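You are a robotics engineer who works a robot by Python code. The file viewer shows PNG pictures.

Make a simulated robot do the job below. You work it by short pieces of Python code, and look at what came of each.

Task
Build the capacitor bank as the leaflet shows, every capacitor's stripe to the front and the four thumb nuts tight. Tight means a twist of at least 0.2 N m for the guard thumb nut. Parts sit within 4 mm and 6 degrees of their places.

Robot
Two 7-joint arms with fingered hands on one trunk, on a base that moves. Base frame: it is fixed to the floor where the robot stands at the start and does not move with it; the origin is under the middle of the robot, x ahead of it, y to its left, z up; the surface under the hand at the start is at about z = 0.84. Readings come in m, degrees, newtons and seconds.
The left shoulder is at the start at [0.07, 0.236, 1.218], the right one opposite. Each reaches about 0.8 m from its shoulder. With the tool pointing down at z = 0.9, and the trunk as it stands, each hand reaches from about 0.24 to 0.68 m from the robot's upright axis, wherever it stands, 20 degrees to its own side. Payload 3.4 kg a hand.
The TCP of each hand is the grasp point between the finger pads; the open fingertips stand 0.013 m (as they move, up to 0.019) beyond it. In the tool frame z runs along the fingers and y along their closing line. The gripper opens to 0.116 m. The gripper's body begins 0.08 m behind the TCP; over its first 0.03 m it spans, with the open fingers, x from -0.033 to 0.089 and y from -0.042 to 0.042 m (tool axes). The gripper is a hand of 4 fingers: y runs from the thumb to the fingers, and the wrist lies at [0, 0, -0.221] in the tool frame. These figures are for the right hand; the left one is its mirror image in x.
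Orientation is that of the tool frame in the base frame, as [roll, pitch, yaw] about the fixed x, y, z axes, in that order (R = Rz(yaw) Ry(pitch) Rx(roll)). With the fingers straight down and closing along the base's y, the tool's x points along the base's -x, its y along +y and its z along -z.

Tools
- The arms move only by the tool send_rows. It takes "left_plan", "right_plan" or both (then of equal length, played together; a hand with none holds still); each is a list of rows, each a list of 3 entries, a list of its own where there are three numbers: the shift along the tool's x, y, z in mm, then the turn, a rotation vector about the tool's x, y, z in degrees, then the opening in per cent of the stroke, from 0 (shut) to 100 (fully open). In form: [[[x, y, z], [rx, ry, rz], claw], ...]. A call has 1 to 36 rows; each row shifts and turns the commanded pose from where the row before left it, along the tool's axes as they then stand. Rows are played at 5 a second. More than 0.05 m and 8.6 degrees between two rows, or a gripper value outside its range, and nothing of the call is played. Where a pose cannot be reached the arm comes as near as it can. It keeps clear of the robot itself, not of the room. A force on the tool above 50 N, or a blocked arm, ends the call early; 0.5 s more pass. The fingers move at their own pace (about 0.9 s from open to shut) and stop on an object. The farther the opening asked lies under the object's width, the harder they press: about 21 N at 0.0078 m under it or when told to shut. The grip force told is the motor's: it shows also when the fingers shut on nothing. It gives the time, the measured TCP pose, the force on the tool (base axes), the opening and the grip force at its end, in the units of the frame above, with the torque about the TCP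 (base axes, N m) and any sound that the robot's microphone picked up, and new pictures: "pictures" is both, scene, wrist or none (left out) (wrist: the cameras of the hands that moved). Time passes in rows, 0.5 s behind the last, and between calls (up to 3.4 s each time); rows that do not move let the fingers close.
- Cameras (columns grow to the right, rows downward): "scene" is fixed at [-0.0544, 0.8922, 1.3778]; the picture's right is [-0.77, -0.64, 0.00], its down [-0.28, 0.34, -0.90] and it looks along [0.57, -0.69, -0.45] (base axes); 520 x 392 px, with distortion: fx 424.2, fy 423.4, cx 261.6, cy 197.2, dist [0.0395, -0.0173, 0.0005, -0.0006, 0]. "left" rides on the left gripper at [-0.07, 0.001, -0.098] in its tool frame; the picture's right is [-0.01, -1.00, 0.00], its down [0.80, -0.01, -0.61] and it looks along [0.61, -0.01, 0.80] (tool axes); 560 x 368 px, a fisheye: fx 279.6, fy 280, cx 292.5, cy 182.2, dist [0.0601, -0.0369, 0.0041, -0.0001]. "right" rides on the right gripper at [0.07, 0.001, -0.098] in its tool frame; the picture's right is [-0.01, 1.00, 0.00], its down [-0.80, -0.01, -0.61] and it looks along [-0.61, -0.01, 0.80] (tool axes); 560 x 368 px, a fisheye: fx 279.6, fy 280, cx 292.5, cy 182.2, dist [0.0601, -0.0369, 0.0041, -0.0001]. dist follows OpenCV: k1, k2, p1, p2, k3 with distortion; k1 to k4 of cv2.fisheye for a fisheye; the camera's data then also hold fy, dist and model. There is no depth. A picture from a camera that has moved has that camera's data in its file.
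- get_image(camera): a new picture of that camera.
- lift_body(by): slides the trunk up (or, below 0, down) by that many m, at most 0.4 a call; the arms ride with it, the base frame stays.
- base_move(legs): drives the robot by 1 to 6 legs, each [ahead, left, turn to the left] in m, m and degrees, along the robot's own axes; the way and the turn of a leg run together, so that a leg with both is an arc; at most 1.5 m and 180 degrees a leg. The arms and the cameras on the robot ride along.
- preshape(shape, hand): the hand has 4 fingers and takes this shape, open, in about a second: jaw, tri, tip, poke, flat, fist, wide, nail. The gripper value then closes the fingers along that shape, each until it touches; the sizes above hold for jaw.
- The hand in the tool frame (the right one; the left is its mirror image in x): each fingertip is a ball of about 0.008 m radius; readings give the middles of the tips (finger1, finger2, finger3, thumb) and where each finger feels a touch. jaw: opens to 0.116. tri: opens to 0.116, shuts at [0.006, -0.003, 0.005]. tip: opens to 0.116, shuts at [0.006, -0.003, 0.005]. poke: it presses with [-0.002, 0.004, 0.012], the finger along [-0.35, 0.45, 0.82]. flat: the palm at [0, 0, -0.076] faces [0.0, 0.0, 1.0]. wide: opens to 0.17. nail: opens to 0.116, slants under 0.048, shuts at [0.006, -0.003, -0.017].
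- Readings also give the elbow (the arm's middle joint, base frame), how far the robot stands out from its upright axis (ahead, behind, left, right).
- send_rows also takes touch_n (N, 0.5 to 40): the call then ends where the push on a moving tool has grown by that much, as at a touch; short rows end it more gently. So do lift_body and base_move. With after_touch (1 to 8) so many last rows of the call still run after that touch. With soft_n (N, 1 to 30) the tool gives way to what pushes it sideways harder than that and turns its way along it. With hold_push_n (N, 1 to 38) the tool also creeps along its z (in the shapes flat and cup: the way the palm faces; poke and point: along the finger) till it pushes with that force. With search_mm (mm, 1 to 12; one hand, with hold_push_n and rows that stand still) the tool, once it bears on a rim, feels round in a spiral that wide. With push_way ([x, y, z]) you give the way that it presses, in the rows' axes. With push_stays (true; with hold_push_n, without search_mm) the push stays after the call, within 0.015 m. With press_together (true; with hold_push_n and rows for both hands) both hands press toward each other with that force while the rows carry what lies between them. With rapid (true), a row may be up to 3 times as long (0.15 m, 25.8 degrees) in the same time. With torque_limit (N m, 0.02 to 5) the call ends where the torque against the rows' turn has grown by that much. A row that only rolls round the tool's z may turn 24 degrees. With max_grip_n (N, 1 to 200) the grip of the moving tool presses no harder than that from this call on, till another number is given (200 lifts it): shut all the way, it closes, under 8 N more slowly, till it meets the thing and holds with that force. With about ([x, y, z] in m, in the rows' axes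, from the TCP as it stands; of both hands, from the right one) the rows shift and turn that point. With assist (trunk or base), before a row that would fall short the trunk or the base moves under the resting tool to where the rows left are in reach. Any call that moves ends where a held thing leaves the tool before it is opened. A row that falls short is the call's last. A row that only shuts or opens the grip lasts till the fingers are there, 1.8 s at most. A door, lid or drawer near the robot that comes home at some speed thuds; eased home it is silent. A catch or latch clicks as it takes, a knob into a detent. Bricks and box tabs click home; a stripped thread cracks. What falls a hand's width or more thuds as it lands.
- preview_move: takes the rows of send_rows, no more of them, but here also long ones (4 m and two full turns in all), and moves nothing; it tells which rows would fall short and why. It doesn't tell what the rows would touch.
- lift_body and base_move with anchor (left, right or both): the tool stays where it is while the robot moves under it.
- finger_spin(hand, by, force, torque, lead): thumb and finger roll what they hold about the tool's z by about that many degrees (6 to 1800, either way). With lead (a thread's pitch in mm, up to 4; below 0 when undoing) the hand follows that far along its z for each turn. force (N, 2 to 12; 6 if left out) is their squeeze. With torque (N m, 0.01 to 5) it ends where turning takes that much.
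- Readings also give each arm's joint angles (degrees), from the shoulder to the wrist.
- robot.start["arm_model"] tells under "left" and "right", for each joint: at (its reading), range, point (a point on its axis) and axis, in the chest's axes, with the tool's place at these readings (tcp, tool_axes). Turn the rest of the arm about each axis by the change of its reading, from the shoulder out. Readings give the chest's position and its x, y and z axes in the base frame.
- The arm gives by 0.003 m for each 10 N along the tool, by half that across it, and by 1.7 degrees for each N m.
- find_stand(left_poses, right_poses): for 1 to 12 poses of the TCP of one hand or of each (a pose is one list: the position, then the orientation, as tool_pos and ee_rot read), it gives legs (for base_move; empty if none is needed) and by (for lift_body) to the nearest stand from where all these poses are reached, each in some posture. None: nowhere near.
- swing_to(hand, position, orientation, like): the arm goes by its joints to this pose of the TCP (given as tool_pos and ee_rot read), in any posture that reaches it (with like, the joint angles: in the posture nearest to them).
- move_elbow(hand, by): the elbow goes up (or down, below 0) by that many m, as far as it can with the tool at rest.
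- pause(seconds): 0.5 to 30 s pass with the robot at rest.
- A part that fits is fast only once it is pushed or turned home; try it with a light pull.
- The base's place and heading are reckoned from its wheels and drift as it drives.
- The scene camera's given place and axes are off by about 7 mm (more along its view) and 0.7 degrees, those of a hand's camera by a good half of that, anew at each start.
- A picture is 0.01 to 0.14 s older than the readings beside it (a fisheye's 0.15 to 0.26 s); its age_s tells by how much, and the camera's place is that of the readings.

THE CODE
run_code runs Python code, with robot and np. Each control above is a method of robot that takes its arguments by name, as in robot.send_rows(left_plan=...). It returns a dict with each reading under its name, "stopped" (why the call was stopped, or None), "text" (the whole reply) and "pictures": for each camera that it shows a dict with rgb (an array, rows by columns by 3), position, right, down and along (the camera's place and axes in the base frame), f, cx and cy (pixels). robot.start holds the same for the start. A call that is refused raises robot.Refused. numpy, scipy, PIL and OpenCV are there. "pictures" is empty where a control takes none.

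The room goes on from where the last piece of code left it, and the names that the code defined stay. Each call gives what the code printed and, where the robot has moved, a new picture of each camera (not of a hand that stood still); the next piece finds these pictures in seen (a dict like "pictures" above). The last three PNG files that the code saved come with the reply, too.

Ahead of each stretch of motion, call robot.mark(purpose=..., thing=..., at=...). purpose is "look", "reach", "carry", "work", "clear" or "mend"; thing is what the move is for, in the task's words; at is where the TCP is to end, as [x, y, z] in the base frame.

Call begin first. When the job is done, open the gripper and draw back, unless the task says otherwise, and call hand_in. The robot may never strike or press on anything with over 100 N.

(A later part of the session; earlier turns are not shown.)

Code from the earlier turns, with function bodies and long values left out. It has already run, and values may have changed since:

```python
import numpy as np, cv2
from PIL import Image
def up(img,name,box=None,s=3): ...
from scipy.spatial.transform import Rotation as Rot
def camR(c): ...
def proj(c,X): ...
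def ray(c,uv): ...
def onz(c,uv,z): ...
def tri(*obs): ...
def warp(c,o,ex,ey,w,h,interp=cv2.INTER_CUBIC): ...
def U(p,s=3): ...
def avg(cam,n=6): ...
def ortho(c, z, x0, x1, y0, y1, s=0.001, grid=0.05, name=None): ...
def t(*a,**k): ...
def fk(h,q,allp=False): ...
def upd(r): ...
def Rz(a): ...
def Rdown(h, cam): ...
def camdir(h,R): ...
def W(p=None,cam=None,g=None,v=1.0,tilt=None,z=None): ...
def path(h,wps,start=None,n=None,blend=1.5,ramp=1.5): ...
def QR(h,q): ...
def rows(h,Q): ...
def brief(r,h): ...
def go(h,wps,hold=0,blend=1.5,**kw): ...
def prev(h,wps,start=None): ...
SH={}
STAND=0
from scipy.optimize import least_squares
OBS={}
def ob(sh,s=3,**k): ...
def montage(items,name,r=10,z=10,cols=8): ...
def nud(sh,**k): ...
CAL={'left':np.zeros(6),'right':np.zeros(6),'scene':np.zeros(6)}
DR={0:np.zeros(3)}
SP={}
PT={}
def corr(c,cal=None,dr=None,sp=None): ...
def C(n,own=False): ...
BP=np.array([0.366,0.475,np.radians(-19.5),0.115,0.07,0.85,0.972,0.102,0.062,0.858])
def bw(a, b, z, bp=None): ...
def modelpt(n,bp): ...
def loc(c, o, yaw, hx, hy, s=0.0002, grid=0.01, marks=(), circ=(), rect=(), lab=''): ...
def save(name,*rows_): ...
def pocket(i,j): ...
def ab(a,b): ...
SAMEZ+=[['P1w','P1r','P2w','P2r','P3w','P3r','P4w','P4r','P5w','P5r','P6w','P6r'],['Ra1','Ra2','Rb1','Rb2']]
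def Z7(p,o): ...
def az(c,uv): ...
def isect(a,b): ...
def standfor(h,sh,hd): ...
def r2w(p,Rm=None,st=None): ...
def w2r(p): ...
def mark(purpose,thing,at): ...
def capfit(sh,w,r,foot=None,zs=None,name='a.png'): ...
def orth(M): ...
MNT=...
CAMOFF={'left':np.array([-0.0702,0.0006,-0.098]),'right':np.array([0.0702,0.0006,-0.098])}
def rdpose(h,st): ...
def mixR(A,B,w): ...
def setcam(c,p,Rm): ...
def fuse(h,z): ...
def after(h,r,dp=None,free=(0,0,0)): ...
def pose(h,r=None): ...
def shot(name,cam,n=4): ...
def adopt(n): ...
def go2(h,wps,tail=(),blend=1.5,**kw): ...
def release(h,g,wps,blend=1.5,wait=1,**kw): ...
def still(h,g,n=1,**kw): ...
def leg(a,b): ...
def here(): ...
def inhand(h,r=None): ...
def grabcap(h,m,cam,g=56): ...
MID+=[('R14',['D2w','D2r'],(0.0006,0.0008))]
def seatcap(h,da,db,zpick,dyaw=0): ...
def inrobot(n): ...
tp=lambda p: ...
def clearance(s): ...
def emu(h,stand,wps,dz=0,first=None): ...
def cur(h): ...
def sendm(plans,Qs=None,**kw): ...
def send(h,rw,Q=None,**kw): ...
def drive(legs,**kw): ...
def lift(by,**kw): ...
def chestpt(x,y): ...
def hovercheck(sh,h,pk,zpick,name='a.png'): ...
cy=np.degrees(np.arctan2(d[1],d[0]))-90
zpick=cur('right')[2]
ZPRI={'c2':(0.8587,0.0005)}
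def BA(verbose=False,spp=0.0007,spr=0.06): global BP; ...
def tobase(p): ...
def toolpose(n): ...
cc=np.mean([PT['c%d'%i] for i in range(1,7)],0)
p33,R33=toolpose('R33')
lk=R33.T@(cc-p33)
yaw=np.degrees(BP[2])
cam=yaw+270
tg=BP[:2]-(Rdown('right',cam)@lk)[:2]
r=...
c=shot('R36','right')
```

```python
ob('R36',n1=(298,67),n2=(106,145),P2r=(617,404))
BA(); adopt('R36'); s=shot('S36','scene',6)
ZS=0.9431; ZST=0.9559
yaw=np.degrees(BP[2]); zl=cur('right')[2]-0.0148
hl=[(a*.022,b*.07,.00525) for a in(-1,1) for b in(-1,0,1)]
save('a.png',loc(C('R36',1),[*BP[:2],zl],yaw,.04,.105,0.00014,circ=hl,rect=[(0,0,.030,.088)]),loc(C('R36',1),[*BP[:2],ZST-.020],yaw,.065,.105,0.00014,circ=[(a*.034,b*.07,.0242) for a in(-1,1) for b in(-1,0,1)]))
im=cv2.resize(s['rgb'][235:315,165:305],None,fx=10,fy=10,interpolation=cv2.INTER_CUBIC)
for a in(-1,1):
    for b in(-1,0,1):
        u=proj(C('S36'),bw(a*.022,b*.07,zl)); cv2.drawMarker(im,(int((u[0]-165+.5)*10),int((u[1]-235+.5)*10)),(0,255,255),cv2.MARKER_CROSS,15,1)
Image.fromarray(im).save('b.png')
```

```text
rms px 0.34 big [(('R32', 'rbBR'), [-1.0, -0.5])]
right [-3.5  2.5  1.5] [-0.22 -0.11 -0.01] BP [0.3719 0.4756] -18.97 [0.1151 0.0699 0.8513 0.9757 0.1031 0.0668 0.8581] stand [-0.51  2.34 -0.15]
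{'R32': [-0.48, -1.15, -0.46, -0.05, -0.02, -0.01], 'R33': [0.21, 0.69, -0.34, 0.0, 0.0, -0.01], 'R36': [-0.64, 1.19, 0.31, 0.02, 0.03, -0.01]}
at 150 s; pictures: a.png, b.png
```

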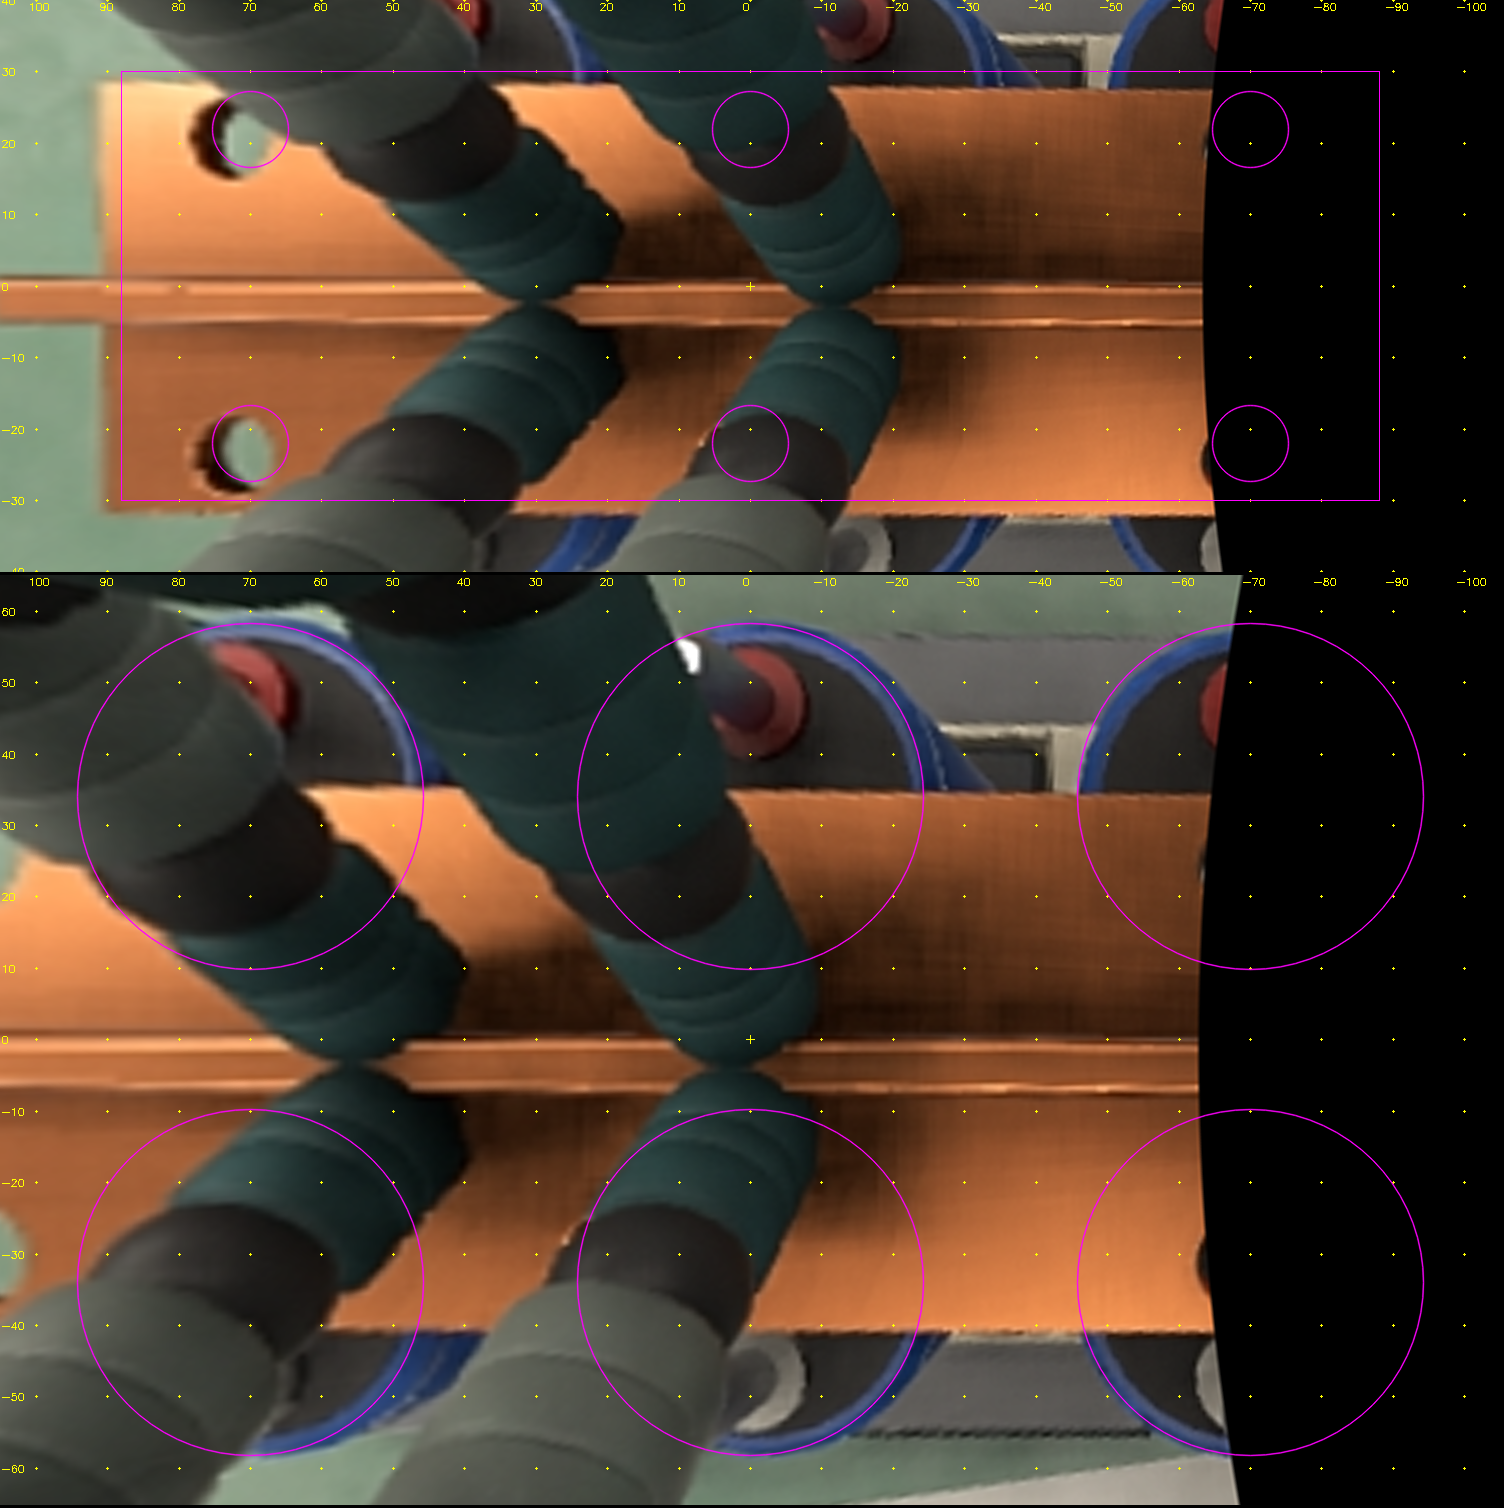

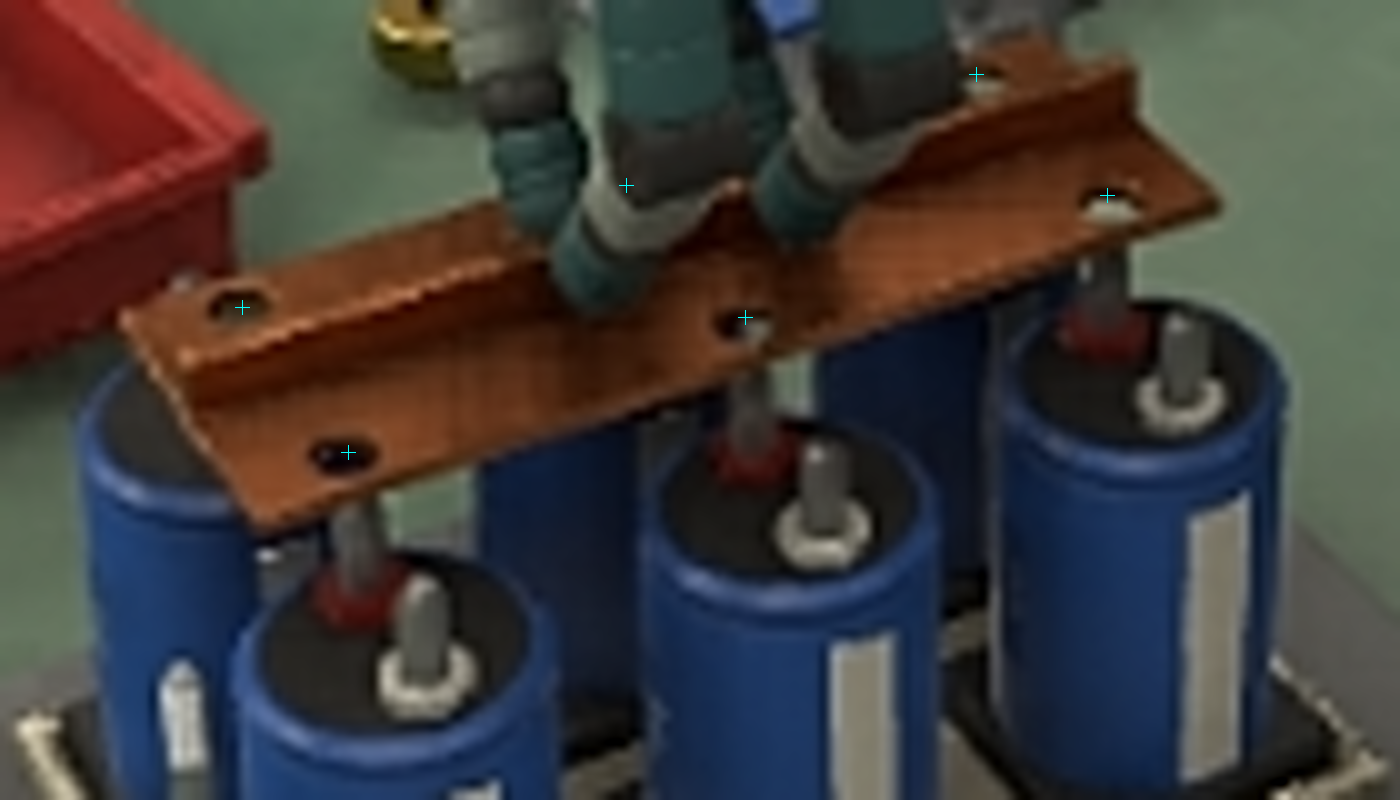

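```python
p=cur('right')
r=go2('right',[W([*(p[:2]+ab(.0018,-.0022)),p[2]-.002],p[3]+.3,v=.06),W(z=.951,v=.07)],touch_n=6,blend=1)
c=shot('R37','right'); s=shot('S37','scene'); up(c['rgb'],'a.png'); up(s['rgb'],'b.png',(165,235,305,315),10)
```

```text
right t 152.8 stop stopped in row 11 (right hand): the force on the tool changed by as much as was asked; the commanded pose now lies on the row's line, as far along as the tool got pos [0.3719 0.4754 0.9582] cam 251.4 tilt [-0.01  0.07] F [0.1, 0.2, -4.0] T [-0.05, 0.02, 0.0] w 0.0018 gf 20.7 q [73.5, 40.8, -84.1, 136.6, 77.7, -95.4, -16.9]
    right_touch: [[0.0192, 0.0044, 0.0043], [-0.0188, 0.0031, 0.0039], [-0.019, -0.0028, 0.0042], [0.0186, -0.0022, 0.0038]] | right joints allow a turn about the tool's z of: [190.0, -150.0] | stopped in row 11 (right hand): the force on the tool changed by as much as was asked; the commanded pose now lies on the row's line, as far along as the tool got
at 153 s; pictures: scene, right, a.png, b.png
```

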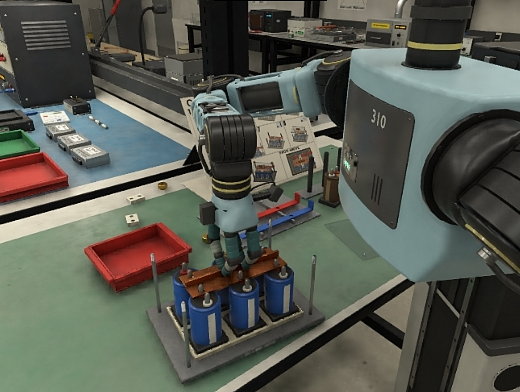

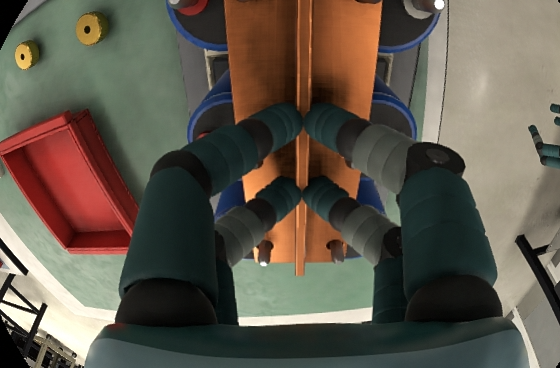

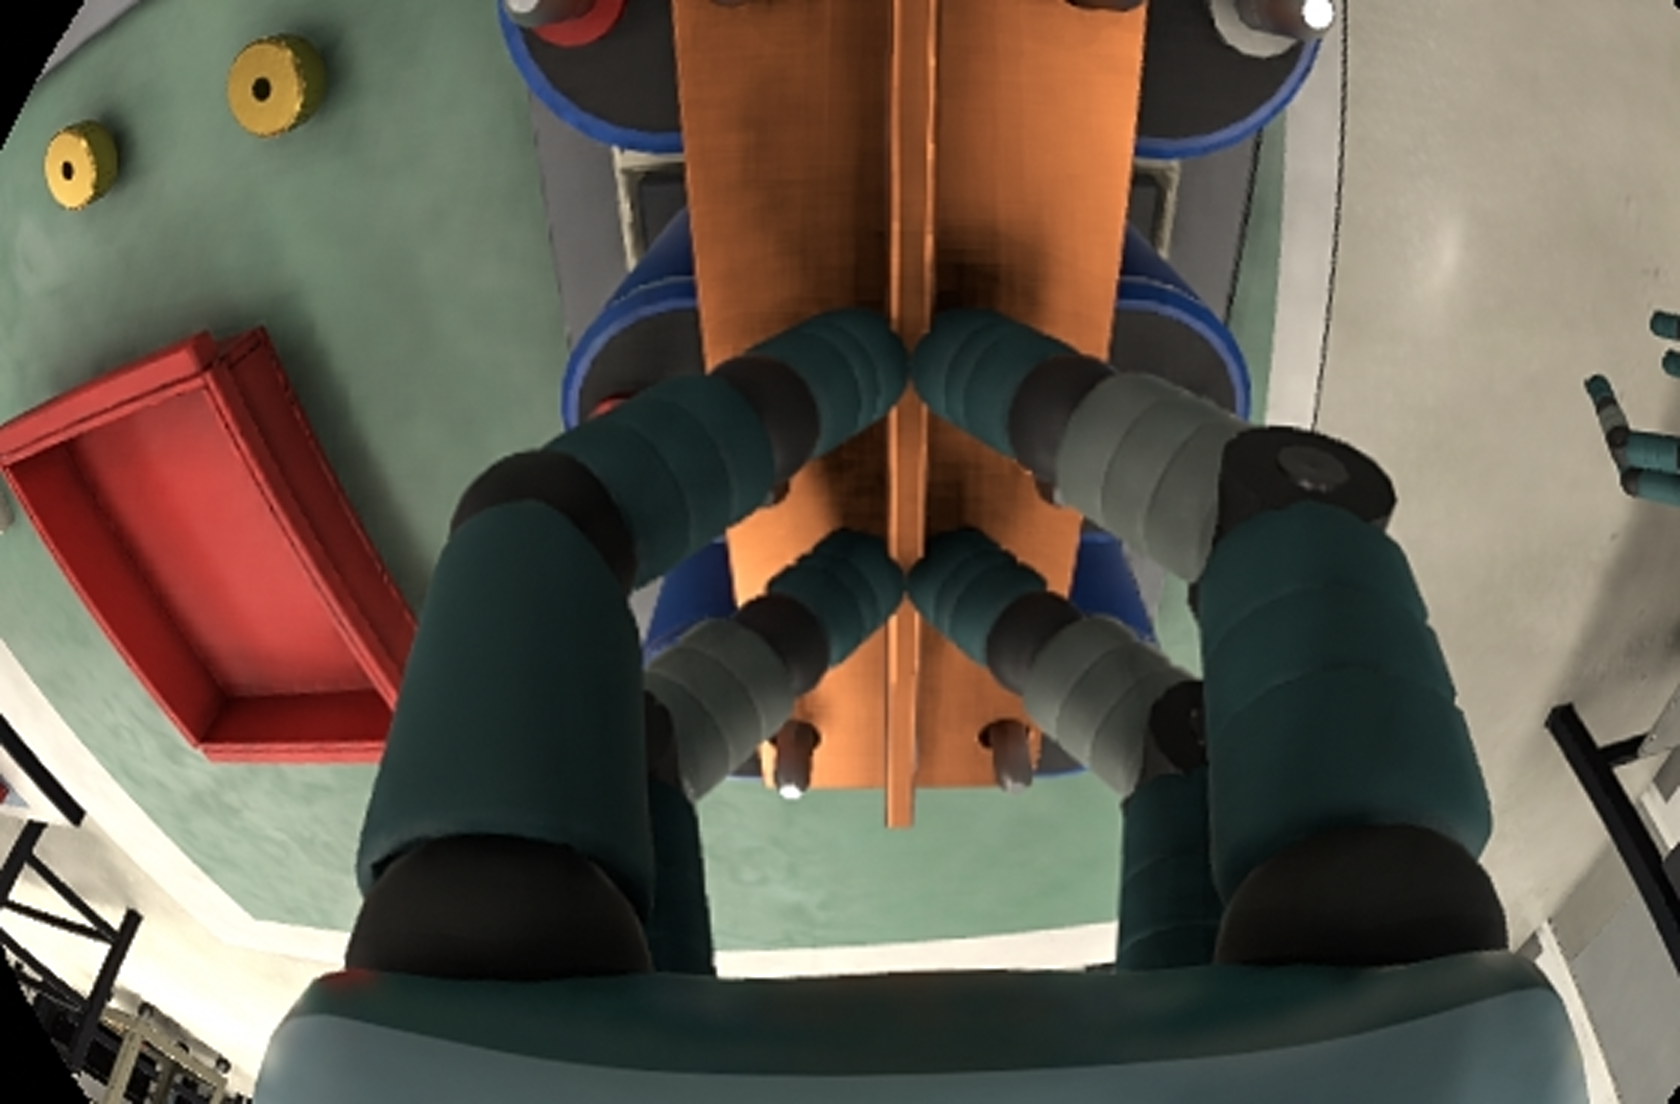

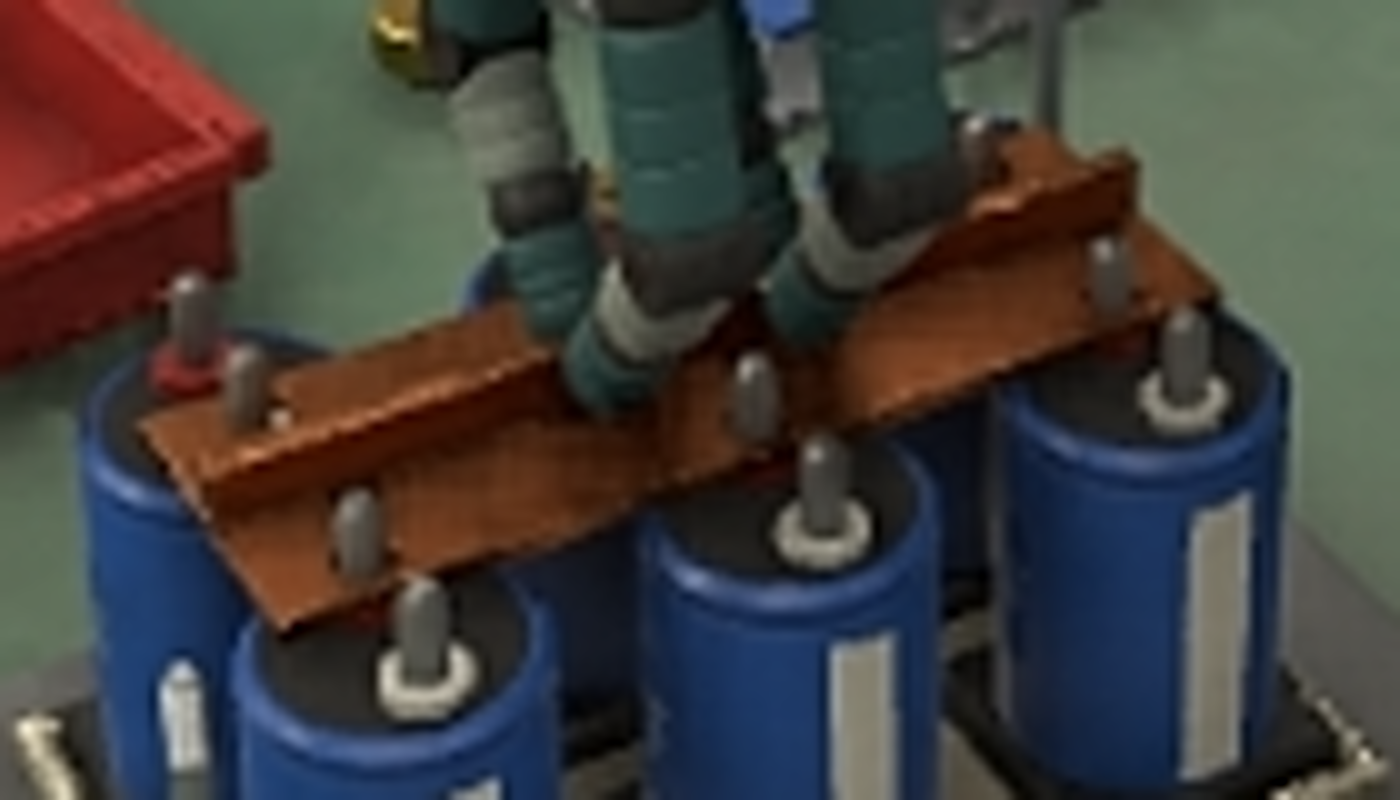

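```python
mark('clear','copper link',[*cur('right')[:2],1.07])
r=still('right',10,1)
r=lift(0.115)
c=shot('R38','right'); s=shot('S38','scene'); up(c['rgb'],'b.png',(150,0,450,260),4)
def barframe(k):
    d=PT[k+'3']-PT[k+'1']; y=np.degrees(np.arctan2(d[1],d[0]))-90; m=np.mean([PT[k+str(i)] for i in(1,2,3)],0); return m,y
mr,yr=barframe('r'); gr=(mr+Rz(yr)@[0,-.033,0])[:2]
wp=[W([.53,.45,1.04],254,25),W([.60,.28,.99],258,30),W([*gr,.94],yr+270),W(z=.905,v=.5)]
prev('right',wp+[W(z=.863),W(z=.92),W([.60,.28,.99],257),W([.53,.43,1.01],254),W(bw(.046,-.033,1.01),251),W(z=.95)])
mark('reach','red bar',[*gr,0.863])
r=go2('right',wp,blend=2); print(r['right_elbow'])
c=shot('R39','right'); up(c['rgb'],'a.png')
```

```text
right t 153.8 stop None pos [0.372  0.475  0.9581] cam 251.4 tilt [0.01 0.1 ] F [-0.4, -0.6, 0.2] T [0.02, -0.02, -0.02] w 0.0107 gf 0.0 q [73.4, 40.8, -84.2, 136.6, 77.6, -95.4, -16.9]
    right_mean force: [0.14, -0.21, -0.58] | right joints allow a turn about the tool's z of: [190.0, -150.0]
trunk [0.1182, 0.3068, 1.3307] [-0.84, 0.1] None
27 rows: every row is in reach
right fingertips at the last pose, as now bent (base frame): [[0.385, 0.415, 0.947], [0.397, 0.451, 0.947], [0.422, 0.442, 0.947], [0.41, 0.406, 0.947]]
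right t 160.1 stop None pos [0.5596 0.161  0.9048] cam 259.2 tilt [ 0.02 -0.03] F [-0.7, -0.2, -0.4] T [0.0, 0.02, -0.04] w 0.0347 gf 0.1 q [52.4, 111.8, -110.8, 128.8, 58.2, -39.1, -89.5]
    right joints allow a turn about the tool's z of: [290.0, -90.0]
[0.5043, -0.0127, 1.3722]
at 160 s; pictures: scene, right, left, b.png, a.png
```

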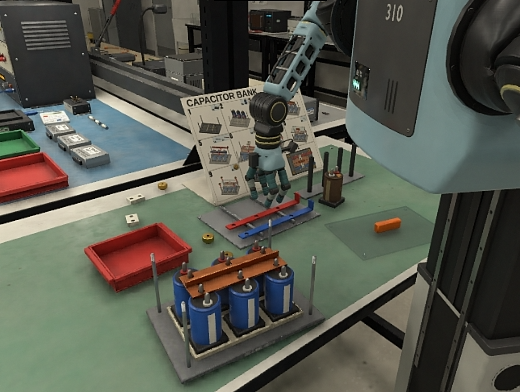

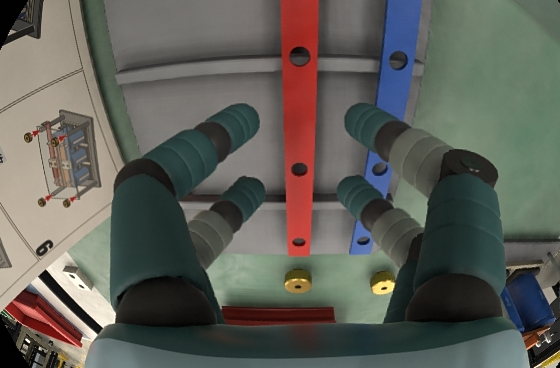

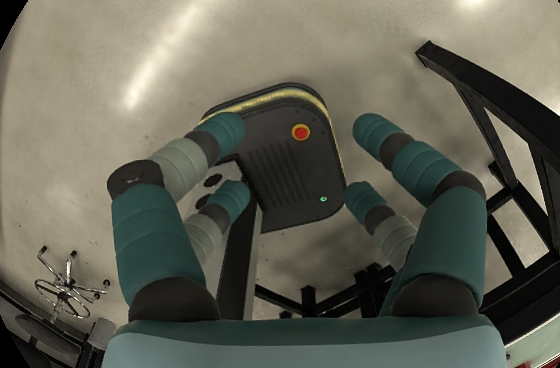

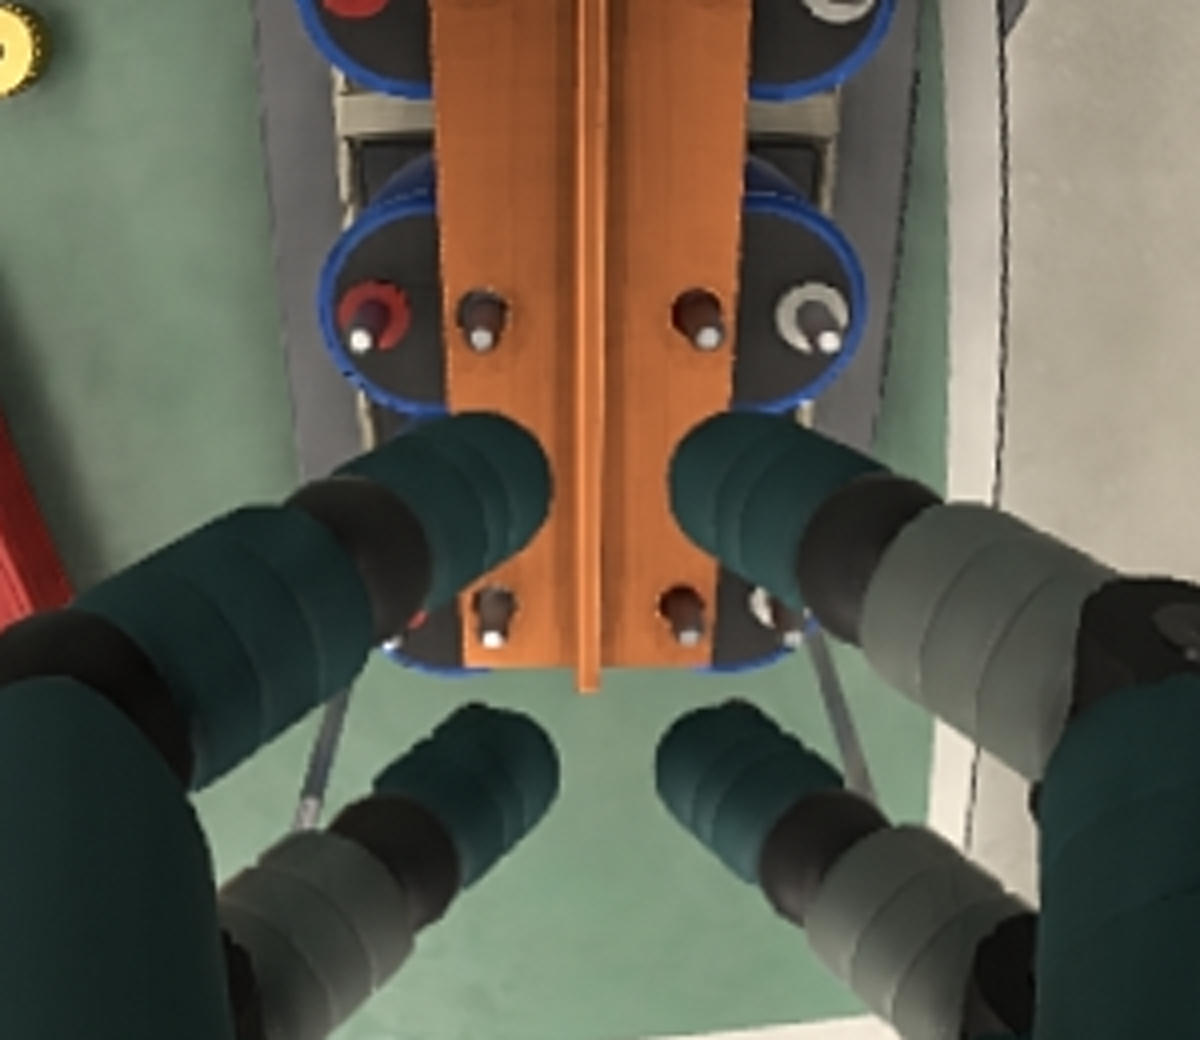

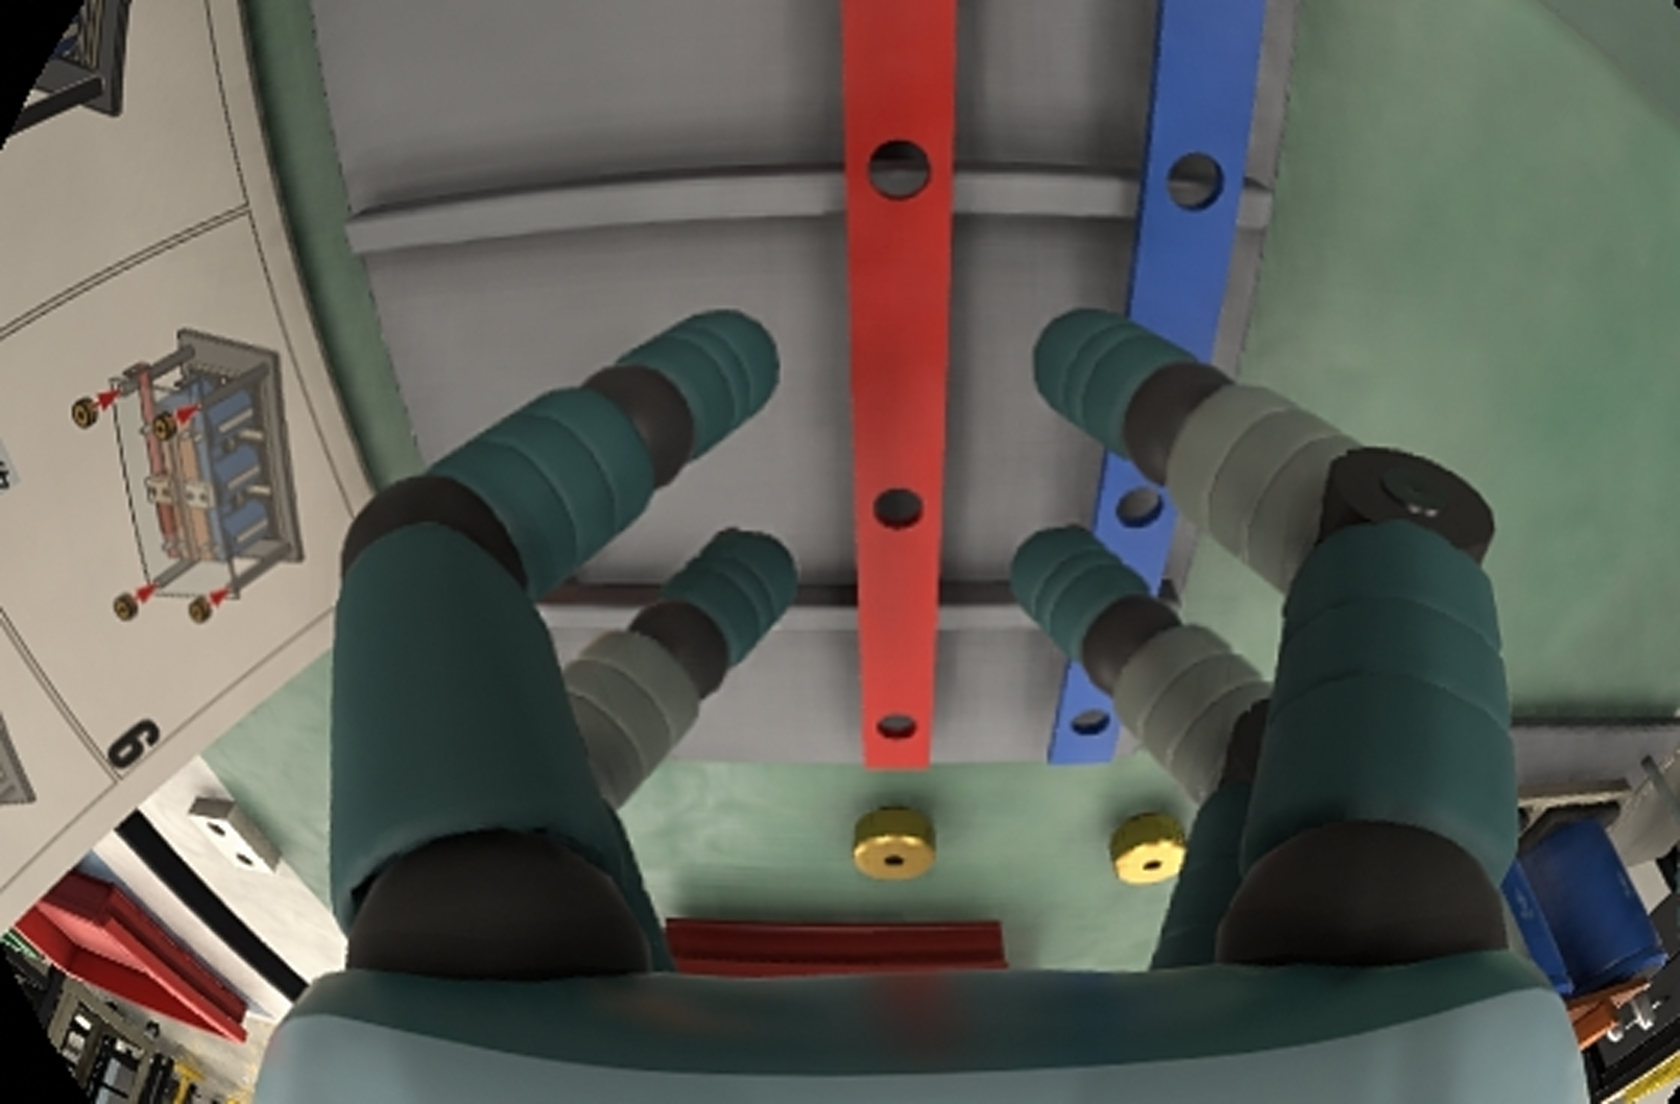

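```python
def obc(sh,o,s,**k):
    for n,uv in k.items(): OBS[(sh,n)]=(np.array(uv)+.5)/s-.5+np.array(o)
obc('R38',(150,0),4,P2r=(359,340),P2w=(481,337),P5r=(708,336),P5w=(827,340),P1w=(491,637),P6r=(688,636))
ob('R37',P1w=(791,791),P6r=(1015,785),P4w=(1318,13),P3r=(521,-1),n1=(262,89),n2=(67,171))
ob('R39',r1=(899,169),r2=(898,508),r3=(897,725),b1=(1195,181),b2=(1139,507),b3=(1090,720),n2=(894,860),n1=(1152,864),Ra1=(217,829),Ra2=(243,858))
for n in('Ra1','Ra2'): OBS.pop(('R39',n))
BA(); adopt('R39')
mr,yr=barframe('r'); print(mr,yr,cur('right'))
for n in sorted(PT):
    if n[0]=='P': print(n,tobase(PT[n]).tolist(),end='; ')
save('a.png',loc(C('R39',1),mr,yr,.065,.105,0.00014,circ=[(0,b*.07,.00525) for b in(-1,0,1)]+[(a*.017,-.033+b*.019,.0085) for a in(-1,1) for b in(-1,1)]))
```

```text
rms px 0.34 big []
right [-3.5  2.5  1.5] [-0.22 -0.09 -0.01] BP [0.3718 0.4756] -18.97 [0.1151 0.0699 0.8513 0.9757 0.1031 0.0668 0.8581] stand [-0.58  2.21 -0.14]
{'R37': [0.45, -0.61, -0.46, -0.02, -0.0, -0.0], 'R38': [-0.53, 0.35, 0.19, 0.01, 0.01, 0.02], 'R39': [-0.35, -0.41, 0.59, -0.0, 0.01, 0.01]}
[0.56615985 0.19392386 0.85883693] -10.81807134928313 [ 5.59744766e-01  1.60862348e-01  9.05212062e-01  2.59191257e+02
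  2.41951480e-02 -3.49429488e-02  3.00000000e+01]
P1r [46.3, 70.4, 955.9]; P1w [22.4, 69.7, 955.9]; P2r [46.2, -0.9, 955.7]; P2w [22.0, -0.8, 955.9]; P3r [45.4, -70.2, 955.8]; P3w [21.4, -70.2, 955.8]; P4r [-22.7, -70.2, 955.7]; P4w [-47.0, -70.2, 955.9]; P6r [-22.4, 69.2, 955.8];
at 160 s; pictures: a.png
```

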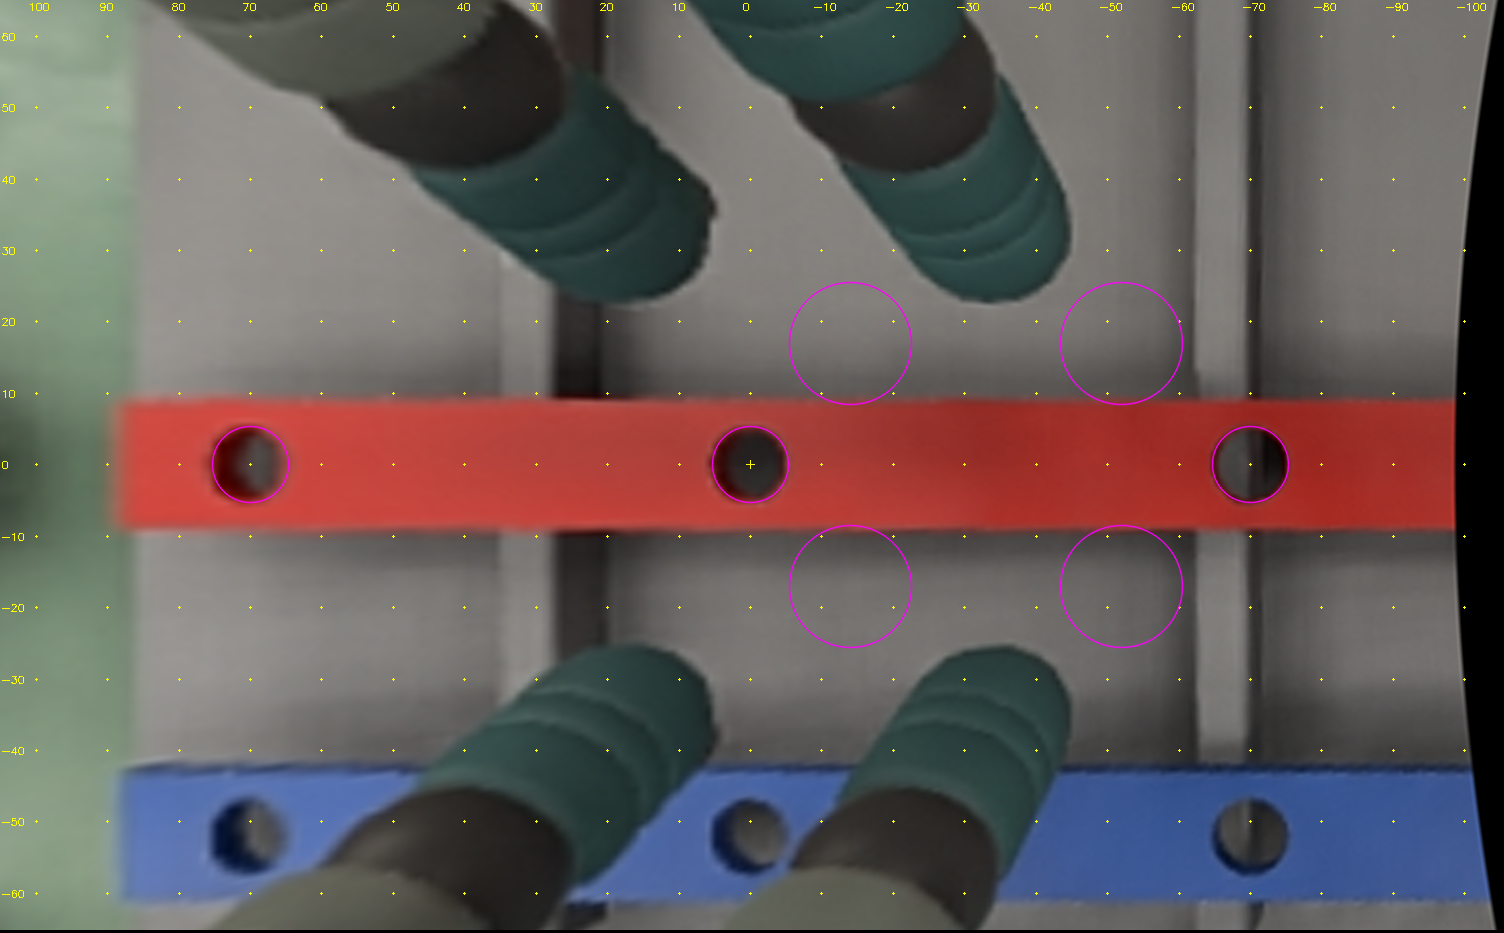

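```python
def grabbar(k,sh):
    m,y=barframe(k); g=(m+Rz(y)@[0,-.033,0])[:2]
    r=go2('right',[W([*g,.88],y+270,25,v=.4),W(z=.863,v=.2)],tail=[25,0,0,0],blend=1,max_grip_n=14); print(r['right_fingertips'])
    shot(sh,'right'); return r
r=grabbar('r','R40'); zpick=cur('right')[2]
assert all(t is not None for t in r['right_touch']) and r['right_grip_width']>0.011
mark('carry','red bar to the back outer studs',bw(.046,-.033,.958))
r=go2('right',[W(z=zpick+.025,v=.2)],tail=[0,0],blend=1); print(r['right_fingertips'])
c=shot('R41','right'); save('a.png',[cv2.resize(SH[n]['rgb'][0:320,200:400],None,fx=4,fy=4,interpolation=cv2.INTER_CUBIC) for n in('R40','R41')])
```

```text
right t 163.1 stop None pos [0.56   0.1619 0.863 ] cam 259.2 tilt [ 0.02 -0.04] F [0.1, 0.8, 0.3] T [0.0, -0.04, 0.0] w 0.0148 gf 14.2 q [51.4, 102.7, -115.4, 121.7, 51.7, -34.2, -81.5]
    right_mean force: [0.01, 0.12, 0.01] | right_touch: [[0.0188, 0.0086, 0.0043], [-0.0198, 0.0092, 0.0039], [-0.0186, -0.009, 0.0046], [0.0194, -0.0079, 0.004]] | right joints allow a turn about the tool's z of: [270.0, -90.0]
[[0.0193, 0.0149, 0.0037], [-0.0195, 0.0137, 0.004], [-0.0184, -0.0139, 0.0037], [0.0194, -0.0141, 0.0041]]
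right t 164.5 stop None pos [0.56   0.1624 0.8879] cam 259.2 tilt [ 0.03 -0.  ] F [0.1, -0.1, -0.6] T [0.02, -0.03, -0.02] w 0.0148 gf 14.2 q [55.6, 107.8, -115.9, 125.6, 55.2, -37.9, -86.7]
    right_mean force: [-0.4, -0.1, -1.17] | right_touch: [[0.0191, 0.0087, 0.0042], [-0.0183, 0.0092, 0.004], [-0.019, -0.0091, 0.0043], [0.0184, -0.0093, 0.0031]] | right joints allow a turn about the tool's z of: [280.0, -90.0]
[[0.0193, 0.0149, 0.0037], [-0.0195, 0.0137, 0.004], [-0.0184, -0.0139, 0.0037], [0.0194, -0.0141, 0.0041]]
at 165 s; pictures: scene, right, a.png
```

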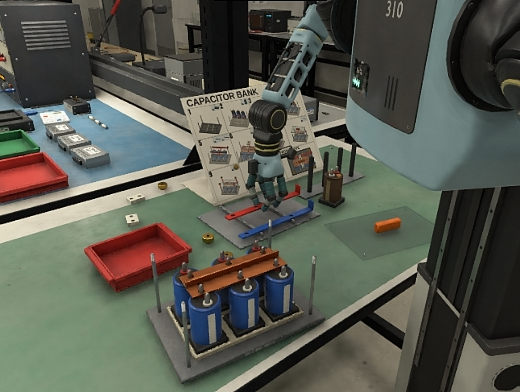

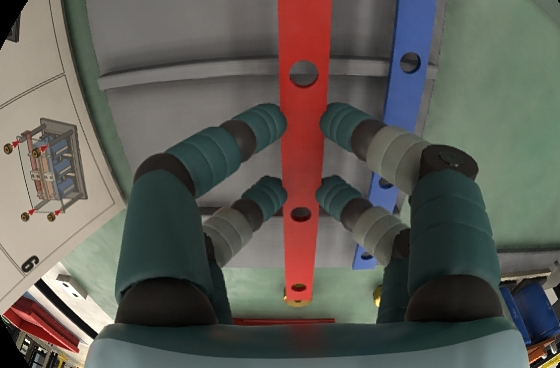

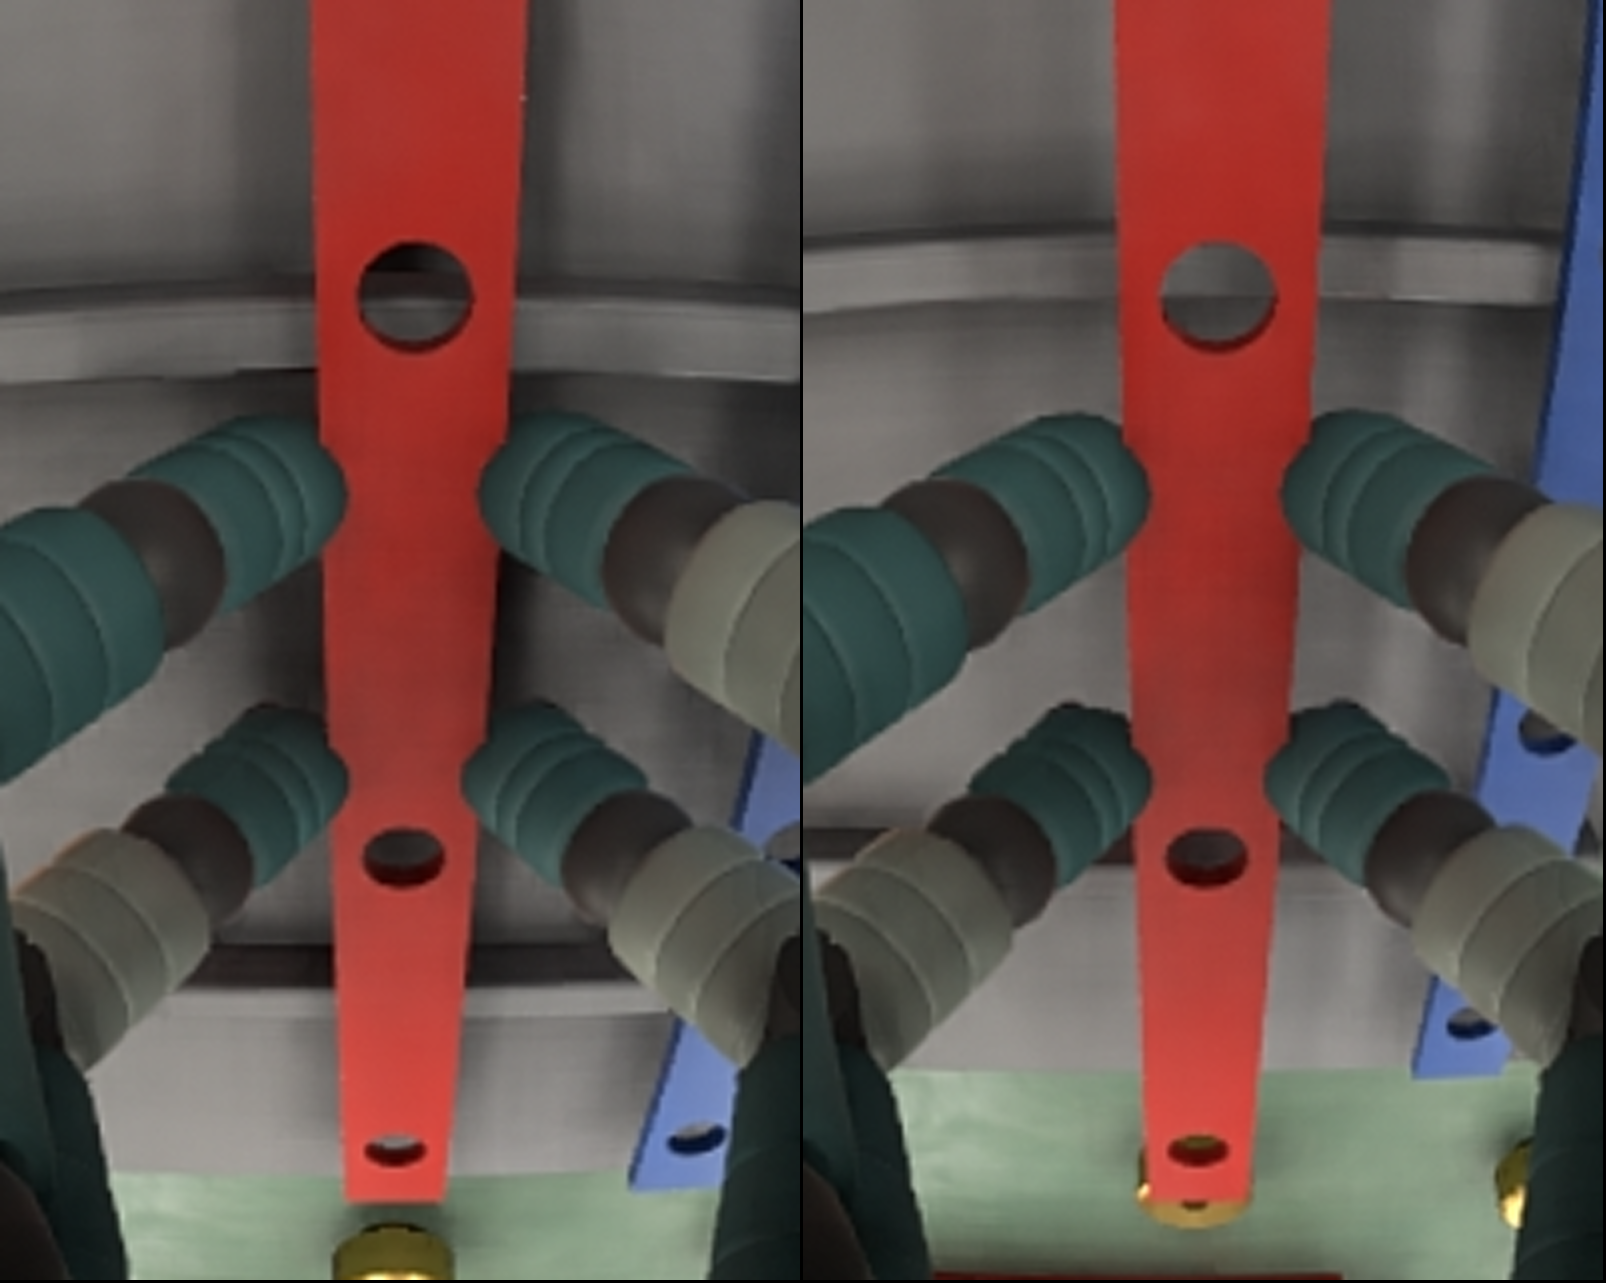

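```python
def toolcam(n):
    c=dict(SH[n]); h=c['cam']; c['position']=CAMOFF[h].copy(); c['right'],c['down'],c['along']=MNT[h].T; c['stand']=0
    return corr(c)
def barinhand(n,uvs):
    c=toolcam(n)
    def pts(x): d=np.array([-np.cos(x[3])*np.cos(x[4]),-np.sin(x[3])*np.cos(x[4]),np.sin(x[4])]); return np.array([x[:3]+d*.07*i for i in(-1,0,1)])
    s=least_squares(lambda x:(proj(c,pts(x))-uvs).ravel(),[-.033,0,.004,0,0],x_scale=.001); print('bar in hand',(s.x[:3]*1000).round(1),'yaw,pitch',np.degrees(s.x[3:]).round(2),'res',np.abs(s.fun).max().round(2)); return s.x
Zc=lambda p,o,s:(np.array(p,float)+.5)/s-.5+np.array(o)
xb=barinhand('R41',Zc([(416,296),(404,857),(395,1150)],(200,0),4))
def bartarget(xb,names):
    P_=np.array([PT[n] for n in names]); m=P_.mean(0); d=P_[0]-P_[-1]; y=np.degrees(np.arctan2(d[1],d[0]))-90
    cam=y+270+np.degrees(xb[3]); return m[:2]-(Rdown('right',cam)@xb[:3])[:2],cam
tg,cam=bartarget(xb,['P1r','P2r','P3r']); print(tg,cam)
r=go2('right',[W([.565,.175,.95],v=.6),W([.59,.29,1.005],257,v=.8),W([.52,.41,1.005],254,v=.8),W([*tg,1.005],cam,v=.8),W(z=.970,v=.3)],blend=2.5)
c=shot('R42','right'); s=shot('S42','scene'); up(c['rgb'],'a.png'); up(s['rgb'],'b.png',(165,215,325,315),9)
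```

```text
bar in hand [-30.9   0.    3.2] yaw,pitch [0.59 0.  ] res 0.08
[0.40530044 0.43113507] 251.27764265498635
right t 169.5 stop None pos [0.4053 0.4315 0.9705] cam 251.3 tilt [-0.03  0.01] F [0.0, 0.2, -1.8] T [0.02, 0.01, -0.03] w 0.0144 gf 14.0 q [60.2, 53.2, -93.8, 136.1, 57.7, -84.2, -26.2]
    right_touch: [[0.0188, 0.0077, 0.0039], [-0.0187, 0.0087, 0.004], [-0.0191, -0.0099, 0.0043], [0.0195, -0.0094, 0.0044]] | right joints allow a turn about the tool's z of: [230.0, -150.0]
at 170 s; pictures: scene, right, a.png, b.png
```

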